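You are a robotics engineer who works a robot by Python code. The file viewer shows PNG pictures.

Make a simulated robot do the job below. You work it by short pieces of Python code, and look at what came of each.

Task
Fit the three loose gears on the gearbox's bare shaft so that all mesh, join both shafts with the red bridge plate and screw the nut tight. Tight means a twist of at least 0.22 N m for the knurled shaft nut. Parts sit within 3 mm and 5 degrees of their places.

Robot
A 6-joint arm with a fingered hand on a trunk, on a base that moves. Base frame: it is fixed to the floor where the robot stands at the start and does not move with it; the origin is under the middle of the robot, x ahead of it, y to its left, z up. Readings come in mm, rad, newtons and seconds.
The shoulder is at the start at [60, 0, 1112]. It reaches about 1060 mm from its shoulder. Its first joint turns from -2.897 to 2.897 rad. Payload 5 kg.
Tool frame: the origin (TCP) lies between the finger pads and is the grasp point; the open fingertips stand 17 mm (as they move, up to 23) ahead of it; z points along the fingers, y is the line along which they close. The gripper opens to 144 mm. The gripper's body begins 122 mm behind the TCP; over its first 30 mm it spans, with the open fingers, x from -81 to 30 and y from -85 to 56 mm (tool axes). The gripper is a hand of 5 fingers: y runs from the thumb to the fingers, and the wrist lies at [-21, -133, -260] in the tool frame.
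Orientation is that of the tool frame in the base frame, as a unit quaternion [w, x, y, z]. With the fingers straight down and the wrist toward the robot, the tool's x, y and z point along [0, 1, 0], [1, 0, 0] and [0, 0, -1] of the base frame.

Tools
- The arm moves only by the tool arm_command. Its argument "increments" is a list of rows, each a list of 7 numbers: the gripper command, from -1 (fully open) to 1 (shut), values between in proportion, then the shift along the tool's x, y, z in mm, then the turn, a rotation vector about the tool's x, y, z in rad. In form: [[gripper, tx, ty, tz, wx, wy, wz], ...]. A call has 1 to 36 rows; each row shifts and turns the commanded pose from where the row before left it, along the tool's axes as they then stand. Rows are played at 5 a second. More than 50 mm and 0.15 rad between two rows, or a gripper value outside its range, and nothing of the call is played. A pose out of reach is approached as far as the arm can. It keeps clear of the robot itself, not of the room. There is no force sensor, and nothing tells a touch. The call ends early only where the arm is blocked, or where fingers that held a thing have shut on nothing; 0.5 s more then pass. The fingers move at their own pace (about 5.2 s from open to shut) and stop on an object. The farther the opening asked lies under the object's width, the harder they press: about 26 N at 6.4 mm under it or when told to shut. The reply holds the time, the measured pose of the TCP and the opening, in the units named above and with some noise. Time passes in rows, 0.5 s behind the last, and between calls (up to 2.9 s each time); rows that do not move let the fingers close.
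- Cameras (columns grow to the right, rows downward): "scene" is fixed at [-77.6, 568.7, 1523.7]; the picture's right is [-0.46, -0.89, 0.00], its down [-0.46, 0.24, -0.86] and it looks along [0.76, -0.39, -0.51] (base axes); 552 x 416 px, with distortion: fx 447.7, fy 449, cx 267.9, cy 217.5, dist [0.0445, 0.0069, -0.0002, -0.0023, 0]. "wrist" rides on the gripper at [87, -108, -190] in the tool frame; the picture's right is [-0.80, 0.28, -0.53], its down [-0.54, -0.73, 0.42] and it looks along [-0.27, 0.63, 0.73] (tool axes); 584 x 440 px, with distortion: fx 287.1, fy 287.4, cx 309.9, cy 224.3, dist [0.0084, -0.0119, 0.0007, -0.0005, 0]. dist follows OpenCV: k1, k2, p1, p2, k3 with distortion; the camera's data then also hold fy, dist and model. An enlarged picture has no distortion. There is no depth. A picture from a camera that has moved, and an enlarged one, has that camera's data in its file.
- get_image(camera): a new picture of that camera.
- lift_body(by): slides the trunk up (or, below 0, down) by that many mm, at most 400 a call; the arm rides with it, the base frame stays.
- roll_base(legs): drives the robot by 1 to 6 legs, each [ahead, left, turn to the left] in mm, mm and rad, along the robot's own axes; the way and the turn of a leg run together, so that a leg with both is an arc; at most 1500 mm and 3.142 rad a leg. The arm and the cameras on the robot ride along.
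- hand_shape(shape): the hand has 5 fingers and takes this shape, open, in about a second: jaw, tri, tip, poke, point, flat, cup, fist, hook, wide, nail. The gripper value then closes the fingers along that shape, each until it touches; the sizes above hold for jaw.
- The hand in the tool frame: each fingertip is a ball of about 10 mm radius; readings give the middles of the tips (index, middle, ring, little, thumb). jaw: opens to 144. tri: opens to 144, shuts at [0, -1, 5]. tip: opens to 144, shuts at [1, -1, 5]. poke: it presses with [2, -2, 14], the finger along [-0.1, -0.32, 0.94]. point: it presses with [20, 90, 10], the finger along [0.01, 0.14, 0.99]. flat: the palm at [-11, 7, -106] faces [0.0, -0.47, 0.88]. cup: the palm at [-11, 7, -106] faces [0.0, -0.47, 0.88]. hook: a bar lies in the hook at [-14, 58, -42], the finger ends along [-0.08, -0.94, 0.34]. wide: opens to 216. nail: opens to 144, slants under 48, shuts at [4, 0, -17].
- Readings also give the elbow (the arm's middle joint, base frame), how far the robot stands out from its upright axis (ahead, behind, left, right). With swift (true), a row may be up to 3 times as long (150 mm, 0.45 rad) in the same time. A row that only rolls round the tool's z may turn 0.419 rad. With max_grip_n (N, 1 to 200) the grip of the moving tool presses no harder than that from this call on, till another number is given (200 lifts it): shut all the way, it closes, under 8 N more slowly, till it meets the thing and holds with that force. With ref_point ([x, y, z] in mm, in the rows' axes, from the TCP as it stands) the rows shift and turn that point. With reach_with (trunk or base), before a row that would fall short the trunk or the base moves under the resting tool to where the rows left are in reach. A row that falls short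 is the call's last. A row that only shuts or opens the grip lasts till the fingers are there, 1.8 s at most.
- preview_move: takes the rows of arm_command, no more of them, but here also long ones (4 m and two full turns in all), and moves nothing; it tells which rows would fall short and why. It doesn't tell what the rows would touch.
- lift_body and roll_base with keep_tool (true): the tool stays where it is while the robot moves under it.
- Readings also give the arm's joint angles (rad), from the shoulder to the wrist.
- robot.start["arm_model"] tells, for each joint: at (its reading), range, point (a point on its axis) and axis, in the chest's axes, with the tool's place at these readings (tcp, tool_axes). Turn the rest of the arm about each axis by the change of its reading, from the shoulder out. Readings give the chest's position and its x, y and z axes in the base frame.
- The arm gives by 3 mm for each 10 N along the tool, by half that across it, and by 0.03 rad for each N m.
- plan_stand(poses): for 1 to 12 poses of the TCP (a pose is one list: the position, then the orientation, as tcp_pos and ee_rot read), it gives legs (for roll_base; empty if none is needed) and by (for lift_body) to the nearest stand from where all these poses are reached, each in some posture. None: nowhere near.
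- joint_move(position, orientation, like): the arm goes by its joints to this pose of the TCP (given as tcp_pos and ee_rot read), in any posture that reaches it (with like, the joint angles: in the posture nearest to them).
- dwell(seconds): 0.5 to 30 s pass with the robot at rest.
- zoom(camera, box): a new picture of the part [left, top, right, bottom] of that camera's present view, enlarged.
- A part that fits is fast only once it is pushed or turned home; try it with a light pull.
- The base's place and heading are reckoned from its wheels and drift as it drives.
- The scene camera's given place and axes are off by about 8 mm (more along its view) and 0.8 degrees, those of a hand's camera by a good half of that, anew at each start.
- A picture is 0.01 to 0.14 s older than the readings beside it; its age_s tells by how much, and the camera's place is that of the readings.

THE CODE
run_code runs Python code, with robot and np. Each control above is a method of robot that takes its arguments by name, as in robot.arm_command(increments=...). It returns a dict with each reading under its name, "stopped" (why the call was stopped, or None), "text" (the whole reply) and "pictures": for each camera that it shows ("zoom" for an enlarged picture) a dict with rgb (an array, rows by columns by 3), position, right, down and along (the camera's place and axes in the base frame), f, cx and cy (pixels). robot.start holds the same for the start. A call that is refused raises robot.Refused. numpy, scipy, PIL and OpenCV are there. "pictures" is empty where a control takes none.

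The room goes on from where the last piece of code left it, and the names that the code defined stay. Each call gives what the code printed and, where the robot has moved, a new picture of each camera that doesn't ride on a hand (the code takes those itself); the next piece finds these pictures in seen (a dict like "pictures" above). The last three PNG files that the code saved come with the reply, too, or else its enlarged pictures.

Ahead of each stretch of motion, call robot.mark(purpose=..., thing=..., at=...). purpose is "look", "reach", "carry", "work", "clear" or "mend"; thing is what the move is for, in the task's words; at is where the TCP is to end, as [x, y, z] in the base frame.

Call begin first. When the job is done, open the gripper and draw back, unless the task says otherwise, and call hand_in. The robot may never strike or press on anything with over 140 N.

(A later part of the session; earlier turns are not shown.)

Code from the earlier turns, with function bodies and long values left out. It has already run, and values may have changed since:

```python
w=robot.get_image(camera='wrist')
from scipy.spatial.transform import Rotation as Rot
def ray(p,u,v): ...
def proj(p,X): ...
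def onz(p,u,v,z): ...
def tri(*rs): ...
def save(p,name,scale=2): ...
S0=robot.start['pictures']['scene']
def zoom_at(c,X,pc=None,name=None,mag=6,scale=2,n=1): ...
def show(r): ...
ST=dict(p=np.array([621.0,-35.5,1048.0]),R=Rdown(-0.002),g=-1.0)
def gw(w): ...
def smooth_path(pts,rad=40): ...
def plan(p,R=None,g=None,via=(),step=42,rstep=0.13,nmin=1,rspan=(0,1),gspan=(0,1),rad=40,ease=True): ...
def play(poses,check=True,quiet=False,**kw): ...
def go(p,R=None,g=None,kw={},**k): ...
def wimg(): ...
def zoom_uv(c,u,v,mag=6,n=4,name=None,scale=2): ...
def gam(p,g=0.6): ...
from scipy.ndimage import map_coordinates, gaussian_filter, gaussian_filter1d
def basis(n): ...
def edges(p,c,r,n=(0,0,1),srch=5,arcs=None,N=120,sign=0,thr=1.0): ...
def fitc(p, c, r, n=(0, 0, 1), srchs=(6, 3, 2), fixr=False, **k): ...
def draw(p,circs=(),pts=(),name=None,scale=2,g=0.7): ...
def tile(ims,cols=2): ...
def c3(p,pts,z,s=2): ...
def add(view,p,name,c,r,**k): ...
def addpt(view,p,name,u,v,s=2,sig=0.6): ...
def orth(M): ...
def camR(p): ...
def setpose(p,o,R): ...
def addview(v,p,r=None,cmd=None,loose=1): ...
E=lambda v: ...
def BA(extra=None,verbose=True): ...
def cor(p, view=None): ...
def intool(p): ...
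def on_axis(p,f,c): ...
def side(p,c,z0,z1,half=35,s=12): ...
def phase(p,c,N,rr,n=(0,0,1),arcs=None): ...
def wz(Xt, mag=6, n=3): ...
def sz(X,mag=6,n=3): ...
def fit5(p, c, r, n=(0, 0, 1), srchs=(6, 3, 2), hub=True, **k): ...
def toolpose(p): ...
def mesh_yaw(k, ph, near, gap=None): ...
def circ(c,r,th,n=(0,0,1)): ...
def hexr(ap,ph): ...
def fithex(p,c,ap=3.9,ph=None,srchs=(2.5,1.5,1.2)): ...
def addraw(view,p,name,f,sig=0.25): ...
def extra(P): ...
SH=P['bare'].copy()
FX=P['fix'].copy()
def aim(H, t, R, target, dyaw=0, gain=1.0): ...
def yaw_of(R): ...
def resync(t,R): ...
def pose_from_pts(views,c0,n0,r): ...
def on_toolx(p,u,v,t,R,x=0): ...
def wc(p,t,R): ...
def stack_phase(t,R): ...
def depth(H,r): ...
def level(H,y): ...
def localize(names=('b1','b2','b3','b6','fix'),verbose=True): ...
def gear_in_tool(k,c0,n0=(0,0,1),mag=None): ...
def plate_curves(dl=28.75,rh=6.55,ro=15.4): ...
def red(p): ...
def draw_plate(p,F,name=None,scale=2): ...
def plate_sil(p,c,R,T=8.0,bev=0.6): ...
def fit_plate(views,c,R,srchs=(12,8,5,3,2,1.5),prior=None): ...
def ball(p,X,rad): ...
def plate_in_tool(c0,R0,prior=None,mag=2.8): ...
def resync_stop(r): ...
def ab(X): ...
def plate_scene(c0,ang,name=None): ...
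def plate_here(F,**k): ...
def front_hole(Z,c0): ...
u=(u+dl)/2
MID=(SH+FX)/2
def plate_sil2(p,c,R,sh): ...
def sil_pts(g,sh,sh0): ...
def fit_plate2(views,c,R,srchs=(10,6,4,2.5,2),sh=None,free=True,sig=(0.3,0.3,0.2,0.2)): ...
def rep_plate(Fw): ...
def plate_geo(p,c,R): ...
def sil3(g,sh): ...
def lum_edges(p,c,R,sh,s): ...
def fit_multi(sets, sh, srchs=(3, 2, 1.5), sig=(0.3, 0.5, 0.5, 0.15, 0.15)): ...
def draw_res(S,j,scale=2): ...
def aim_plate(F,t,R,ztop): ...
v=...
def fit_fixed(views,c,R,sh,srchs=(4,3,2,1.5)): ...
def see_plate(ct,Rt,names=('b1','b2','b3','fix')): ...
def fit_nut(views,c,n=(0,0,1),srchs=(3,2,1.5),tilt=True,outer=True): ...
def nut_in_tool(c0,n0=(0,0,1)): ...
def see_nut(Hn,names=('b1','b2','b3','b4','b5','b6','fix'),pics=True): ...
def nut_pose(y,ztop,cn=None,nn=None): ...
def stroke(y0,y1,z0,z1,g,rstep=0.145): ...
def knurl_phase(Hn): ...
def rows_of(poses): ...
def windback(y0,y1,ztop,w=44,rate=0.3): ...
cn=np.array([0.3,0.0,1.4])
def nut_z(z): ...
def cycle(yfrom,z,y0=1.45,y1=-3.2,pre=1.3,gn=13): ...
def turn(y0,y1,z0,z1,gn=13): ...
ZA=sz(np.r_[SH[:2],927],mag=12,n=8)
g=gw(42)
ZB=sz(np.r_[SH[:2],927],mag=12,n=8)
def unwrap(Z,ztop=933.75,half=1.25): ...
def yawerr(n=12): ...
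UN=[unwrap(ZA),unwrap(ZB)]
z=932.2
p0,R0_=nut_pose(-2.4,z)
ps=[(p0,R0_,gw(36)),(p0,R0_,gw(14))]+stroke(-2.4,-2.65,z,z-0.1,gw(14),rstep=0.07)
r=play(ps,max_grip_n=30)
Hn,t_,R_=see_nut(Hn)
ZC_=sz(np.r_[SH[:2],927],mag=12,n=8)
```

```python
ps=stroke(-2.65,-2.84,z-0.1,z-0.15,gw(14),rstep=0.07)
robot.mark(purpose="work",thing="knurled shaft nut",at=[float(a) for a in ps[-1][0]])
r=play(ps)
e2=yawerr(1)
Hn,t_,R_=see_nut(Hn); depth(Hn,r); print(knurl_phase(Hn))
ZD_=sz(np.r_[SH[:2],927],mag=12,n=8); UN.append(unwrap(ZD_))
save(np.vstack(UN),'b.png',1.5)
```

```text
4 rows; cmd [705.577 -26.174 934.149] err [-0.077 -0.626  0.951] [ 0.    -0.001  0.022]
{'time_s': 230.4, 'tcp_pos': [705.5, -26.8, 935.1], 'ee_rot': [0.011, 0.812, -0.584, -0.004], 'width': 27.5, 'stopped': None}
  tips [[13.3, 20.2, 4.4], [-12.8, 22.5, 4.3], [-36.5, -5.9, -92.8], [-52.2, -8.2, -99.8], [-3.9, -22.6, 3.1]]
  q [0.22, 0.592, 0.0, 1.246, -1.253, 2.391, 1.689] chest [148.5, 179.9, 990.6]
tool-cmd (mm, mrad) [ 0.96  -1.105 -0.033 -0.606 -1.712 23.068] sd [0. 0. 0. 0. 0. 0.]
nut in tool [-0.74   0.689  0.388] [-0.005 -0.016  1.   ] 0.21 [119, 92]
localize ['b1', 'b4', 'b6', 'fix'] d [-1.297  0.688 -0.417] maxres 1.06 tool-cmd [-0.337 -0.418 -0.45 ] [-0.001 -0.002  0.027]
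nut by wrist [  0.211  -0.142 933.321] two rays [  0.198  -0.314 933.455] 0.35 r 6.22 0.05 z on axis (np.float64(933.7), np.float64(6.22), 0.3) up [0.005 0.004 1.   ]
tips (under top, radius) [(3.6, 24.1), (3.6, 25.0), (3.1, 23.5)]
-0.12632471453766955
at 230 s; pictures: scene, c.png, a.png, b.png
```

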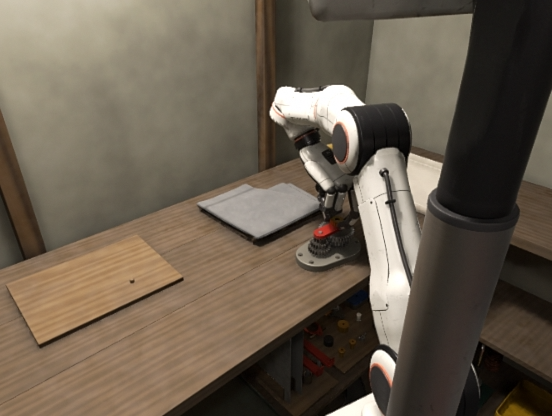

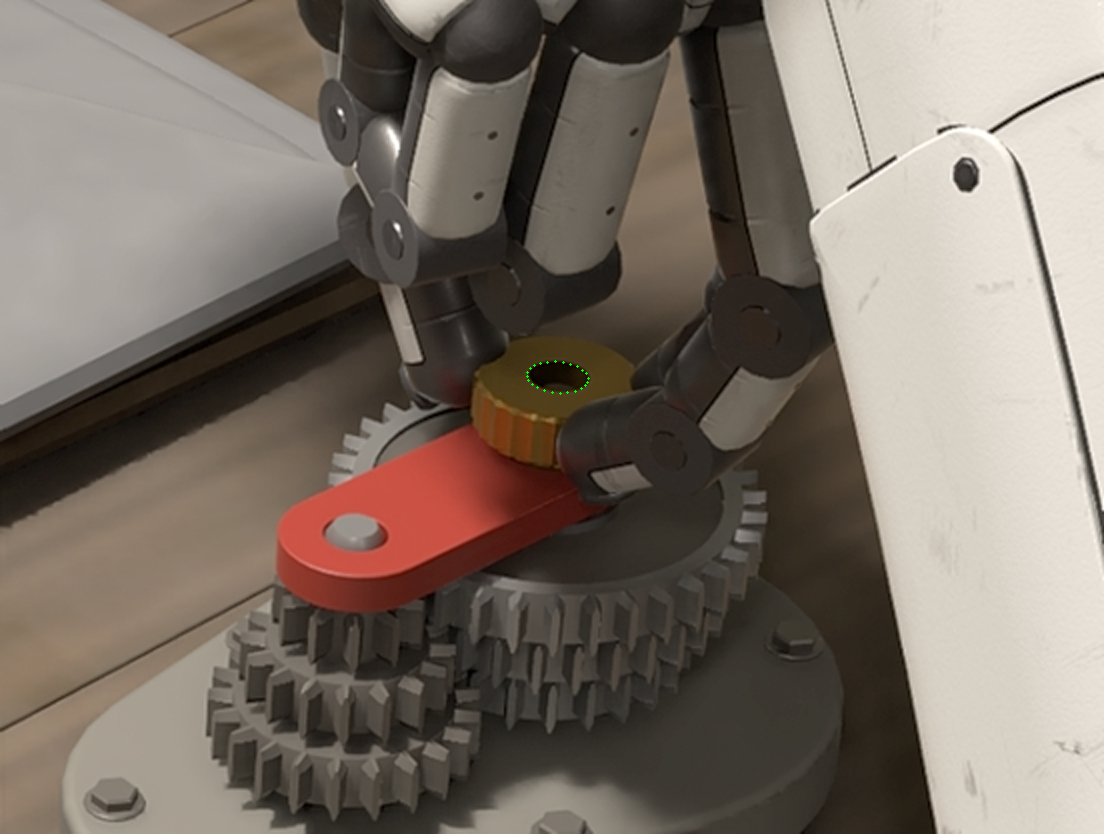

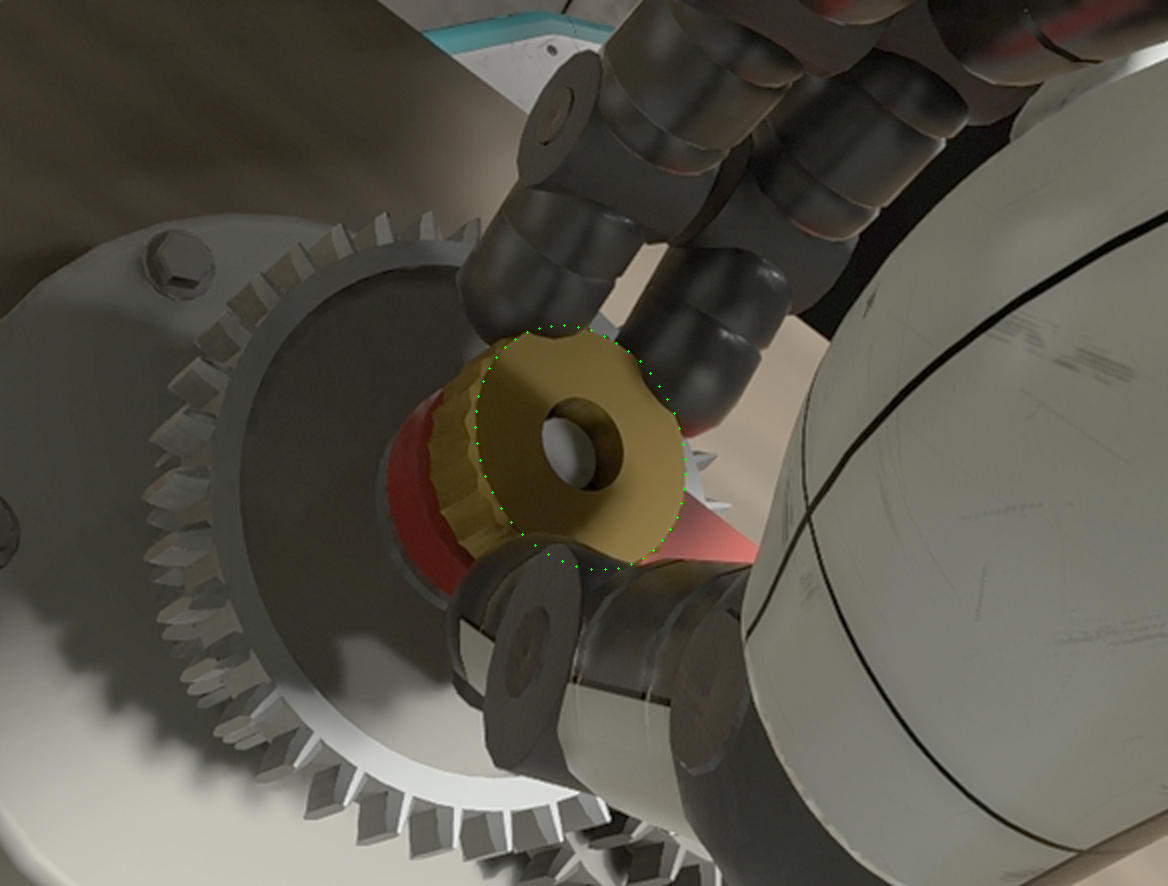

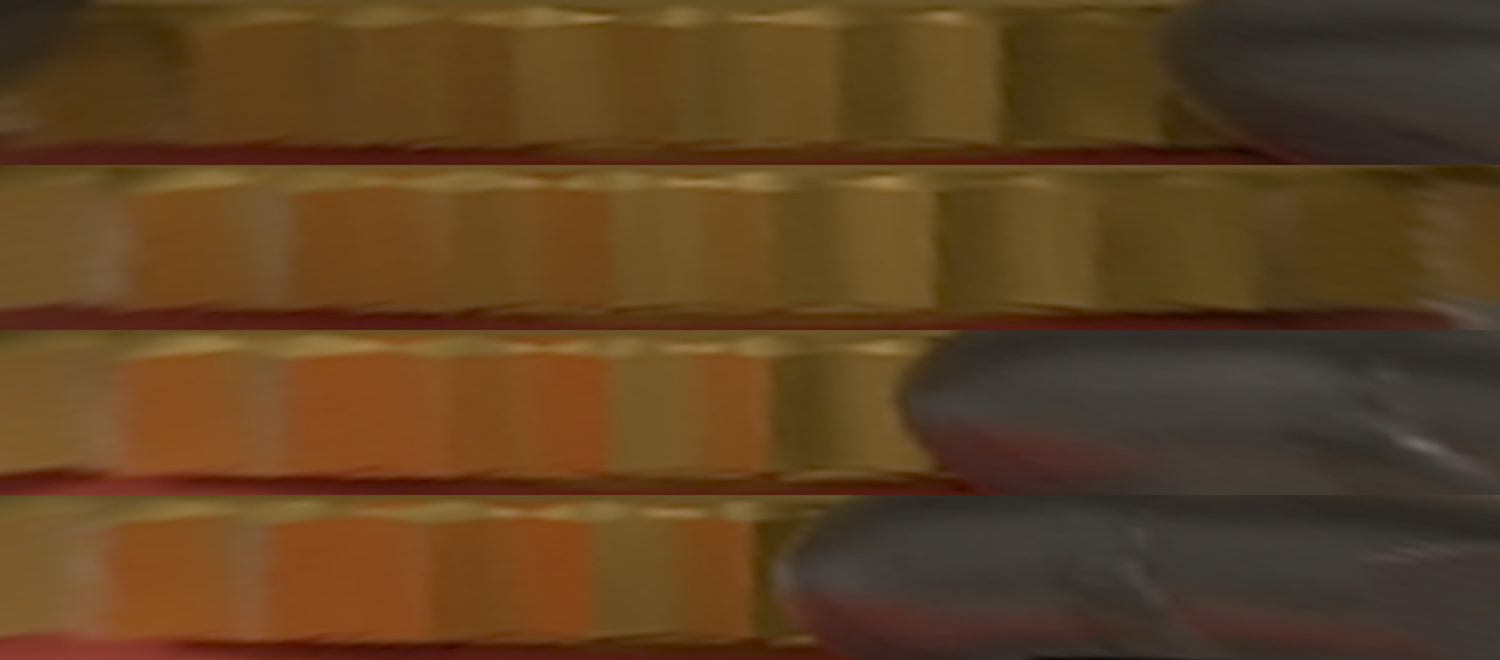

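```python
p0,R0_=ST['p'].copy(),ST['R'].copy()
pe=p0+[-25,0,120]
fr=np.array([0.04,0.13,0.27,0.44,0.61,0.77,0.9,0.97,1.0])
ps=[(p0,R0_,gw(46))]+[(p0+np.array([-25*max(0,(a-0.27)/0.73)**1.5,0,120*a]),R0_,gw(46+5.5*(i+1))) for i,a in enumerate(fr)]
robot.mark(purpose="clear",thing="knurled shaft nut",at=[float(a) for a in pe])
r=play(ps,max_grip_n=200)
yawerr(1)
zz,Z=nut_z(933.7); print(zz)
ZE_=sz(np.r_[SH[:2],927],mag=12,n=8); UN.append(unwrap(ZE_))
save(np.vstack(UN[-3:]),'b.png',1.2)
Zf=sz(np.r_[MID[:2],895],mag=5,n=8); save(gam(Zf,.7),'c.png',2)
w=wimg(); u,v=proj(cor(w),np.r_[MID[:2],895])[0]; Wf=zoom_uv('wrist',u,v,3.5,4); save(gam(Wf,.7),'a.png',2)
```

```text
Traceback (most recent call last):
  File "code95", line 6, in <module>
    r=play(ps,max_grip_n=200)
  File "code12", line 38, in play
    assert 'every row is in reach' in pv['text'],pv['text']
           ^^^^^^^^^^^^^^^^^^^^^^^^^^^^^^^^^^^^^
AssertionError: would fall short: row 8 (row 8: joint 5 at its end (1 is at the shoulder); short by 8.0 mm and 0.0 rad; the last pose is in reach with the trunk moved by 50.0 mm; with reach_with the robot looks for a place from which the rows are in reach)
fingertips at the last pose, as now bent (base frame): [[664.0, -46.0, 1051.0], [654.0, -21.0, 1051.0], [676.0, 10.0, 1147.0], [673.0, 26.0, 1154.0], [700.0, -17.0, 1051.0]]
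at 230 s; pictures: scene
```

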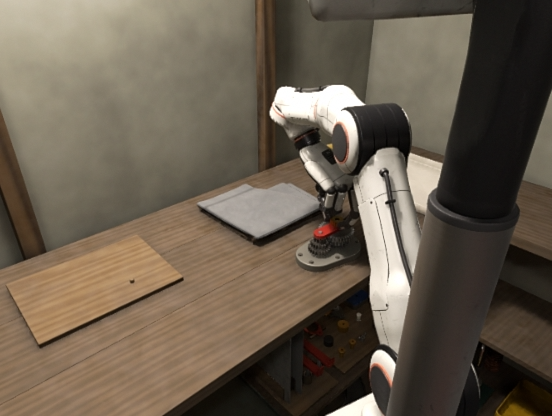

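```python
dy=np.array([0,0,0.05,0.17,0.31,0.45,0.58,0.67,0.7])
ps=[(p0,R0_,gw(46))]+[(p0+np.array([-25*max(0,(a-0.27)/0.73)**1.5,0,120*a]),E([0,0,dy[i]])@R0_,gw(46+5.5*(i+1))) for i,a in enumerate(fr)]
print(robot.preview_move(increments=rows_of(ps))['text'])
robot.mark(purpose="clear",thing="knurled shaft nut",at=[float(a) for a in pe])
r=play(ps)
yawerr(1)
zz,Z=nut_z(933.7); print(zz)
ZE_=sz(np.r_[SH[:2],927],mag=12,n=8); UN.append(unwrap(ZE_))
save(np.vstack(UN[-3:]),'b.png',1.2)
Zf=sz(np.r_[MID[:2],895],mag=5,n=8); save(gam(Zf,.7),'c.png',2)
w=wimg(); u,v=proj(cor(w),np.r_[MID[:2],895])[0]; Wf=zoom_uv('wrist',u,v,3.5,4); save(gam(Wf,.7),'a.png',2)
```

```text
every row is in reach
fingertips at the last pose, as now bent (base frame): [[679.0, -51.0, 1051.0], [656.0, -39.0, 1051.0], [652.0, -1.0, 1147.0], [640.0, 10.0, 1154.0], [688.0, -6.0, 1051.0]]
10 rows; cmd [ 680.577  -26.174 1054.149] err [-1.777 -0.126 -0.049] [ 0.005  0.    -0.   ]
{'time_s': 233.7, 'tcp_pos': [678.8, -26.3, 1054.1], 'ee_rot': [0.01, 0.96, -0.281, -0.001], 'width': 93.8, 'stopped': None}
  tips [[13.1, 58.1, 6.3], [-12.2, 57.2, 5.4], [-36.3, -11.5, -77.9], [-51.7, -11.7, -87.7], [-0.3, -59.1, 3.9]]
  q [0.145, 0.232, 0.0, 1.47, -1.339, 2.126, 1.257] chest [148.8, 180.1, 992.2]
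tool-cmd (mm, mrad) [-0.964 -1.356  0.641  3.558  0.67   2.88 ] sd [0. 0. 0. 0. 0. 0.]
(np.float64(933.81), np.float64(6.26), 0.3)
at 234 s; pictures: scene, b.png, c.png, a.png
```

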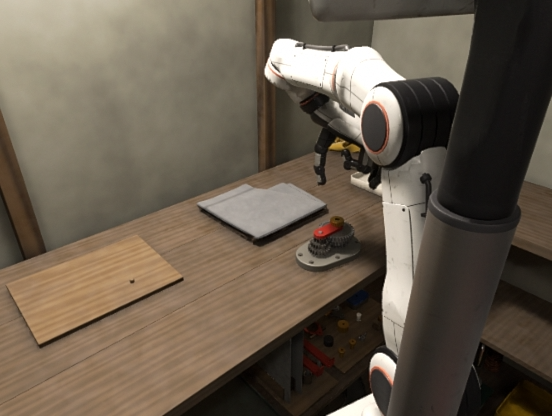

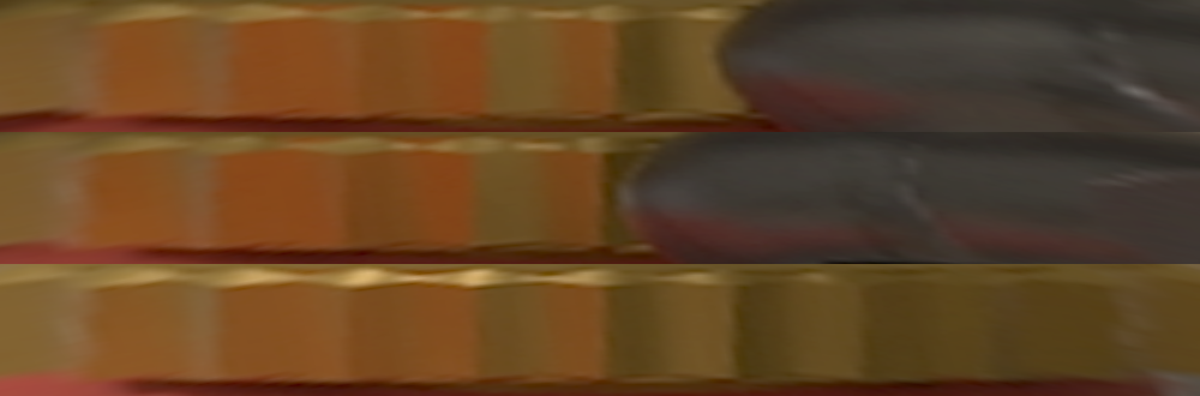

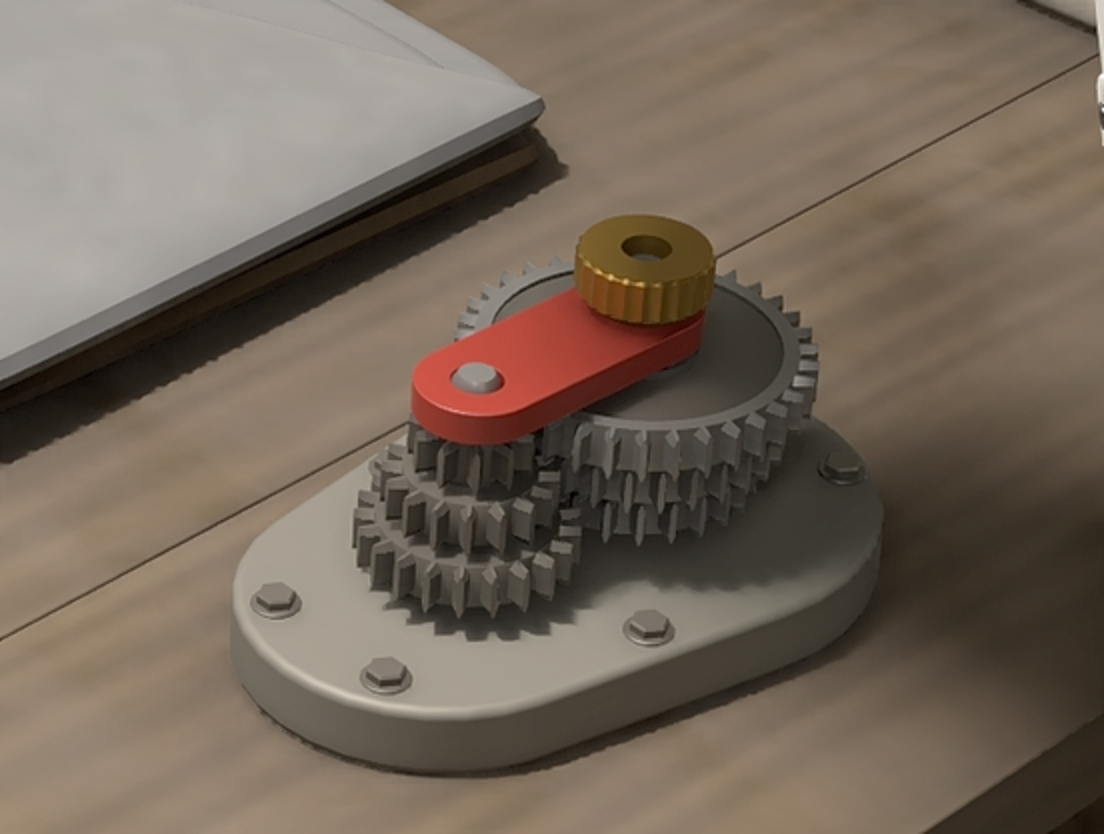

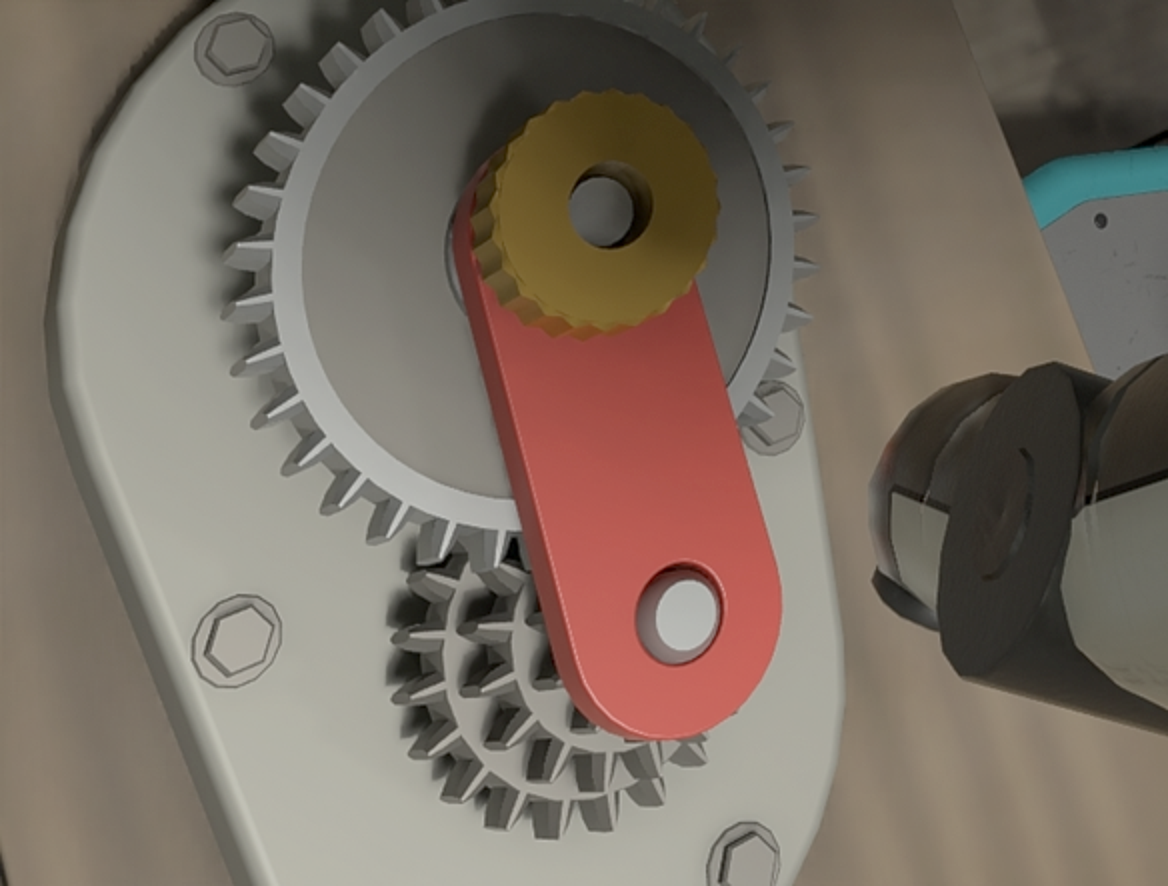

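```python
t_,R_=localize(('b1','b2','b3','b4','b5','b6','fix'))
w=wimg()
for nm,c,rad in [('nut hole',np.r_[SH[:2],933.5],6.31),('plate hole at pin',np.r_[FX[:2],917.2],6.6)]:
    Z=sz(c,n=8); u,v=proj(cor(w),c)[0]; pw=wc(zoom_uv('wrist',u,v,6,6),t_,R_)
    try:
        f1=fitc(Z,c,rad,srchs=(6,3,2)); f2=fitc(pw,c,rad,srchs=(8,4,2))
        X,e=tri(ray(Z,*f1['uv']),ray(pw,*f2['uv'])); print(nm,X-[c[0],c[1],0],e,f1['r'],f2['r'],f1['res'],f2['res'])
    except Exception as ex: print(nm,ex)
Zn_=sz(np.r_[SH[:2],921],mag=14,n=10); save(gam(Zn_,.5),'a.png',2)
s=robot.get_image(camera='scene')['pictures']['scene']
save(np.hstack([S0['rgb'],s['rgb']]),'b.png',1.5)
```

```text
localize ['b2', 'b3', 'b5', 'b6', 'fix'] d [-1.324  1.112 -1.068] maxres 2.8 tool-cmd [-2.288 -0.244 -0.427] [ 0.006 -0.001  0.003]
nut hole [ -0.028  -0.076 933.735] [0.19858615507723595, 0.19858615507712346] 6.271733746217386 6.349387249677504 0.04890577461017854 0.15558738190357607
plate hole at pin [  0.231  -0.613 917.321] [0.2894965061953552, 0.2894965061953236] 6.401891504192039 6.485936022623052 0.16603810831427557 0.26776567608401025
at 234 s; pictures: a.png, b.png
```

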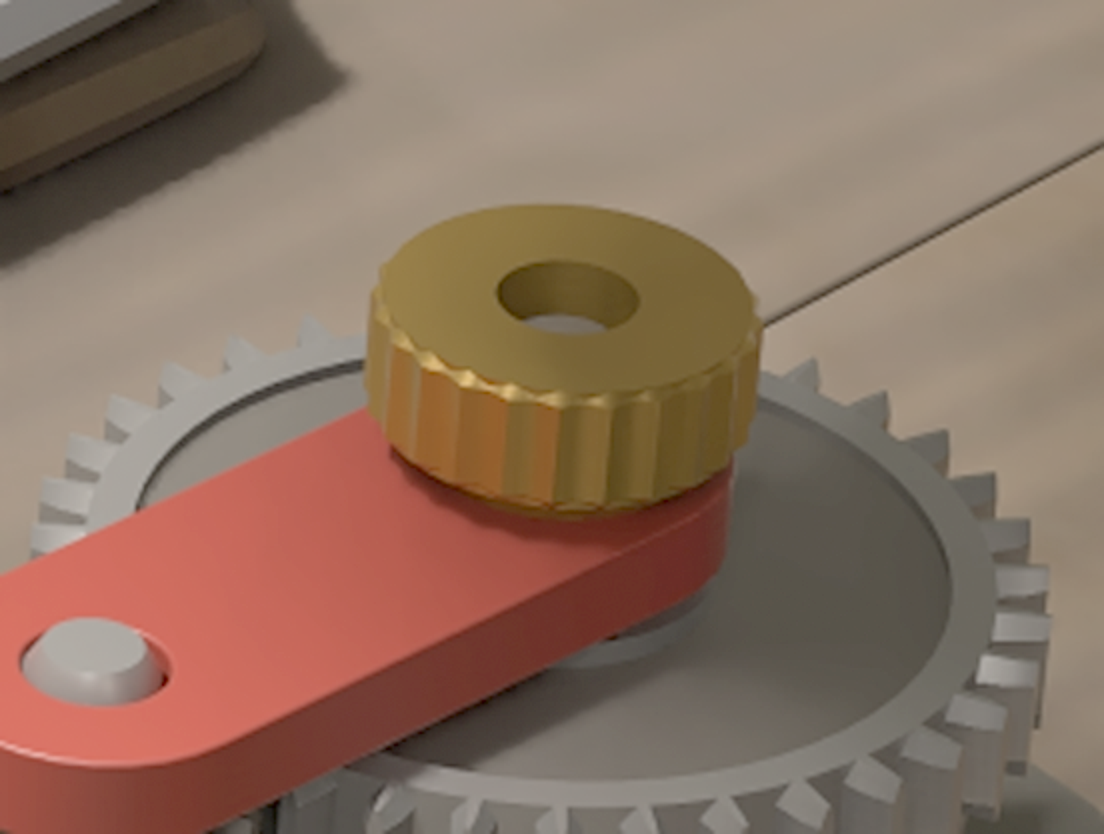

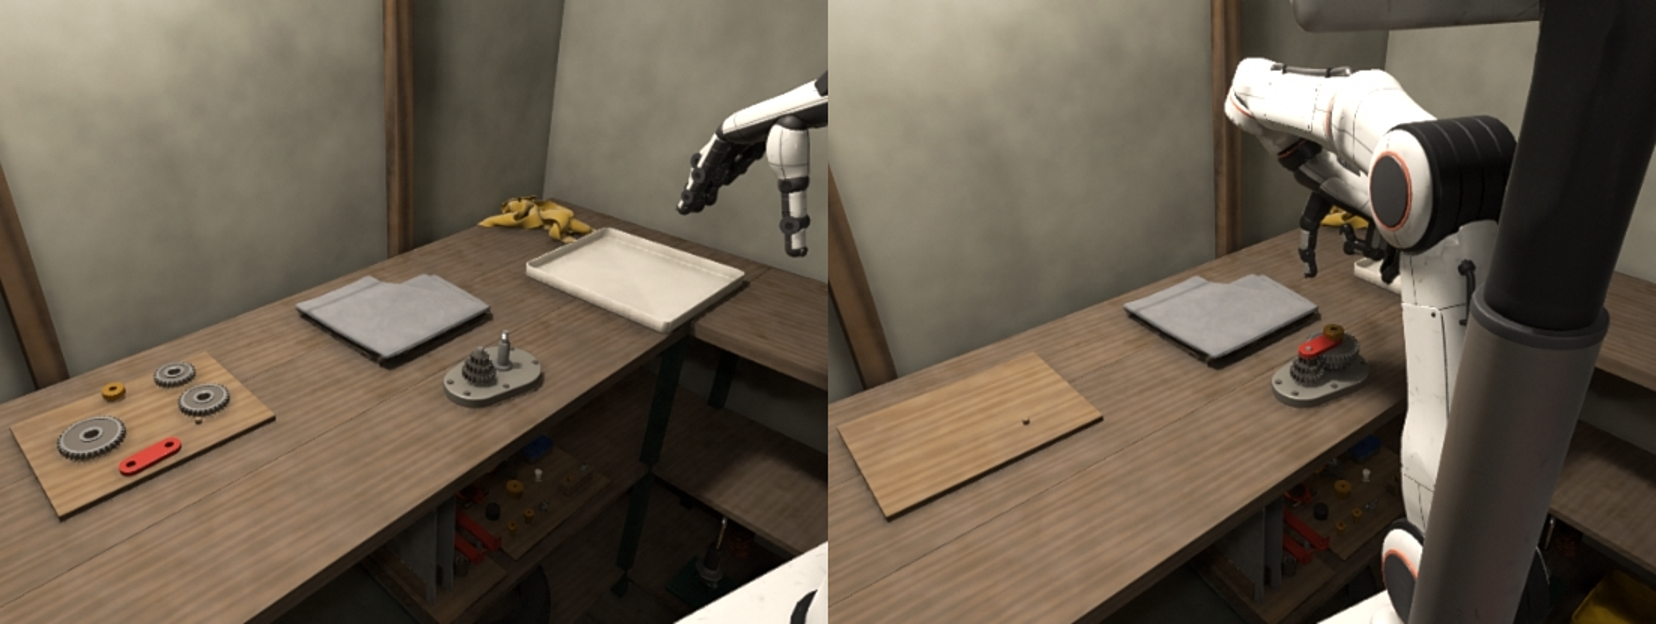

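Request:
hand_in()

```text
Handed in.
```

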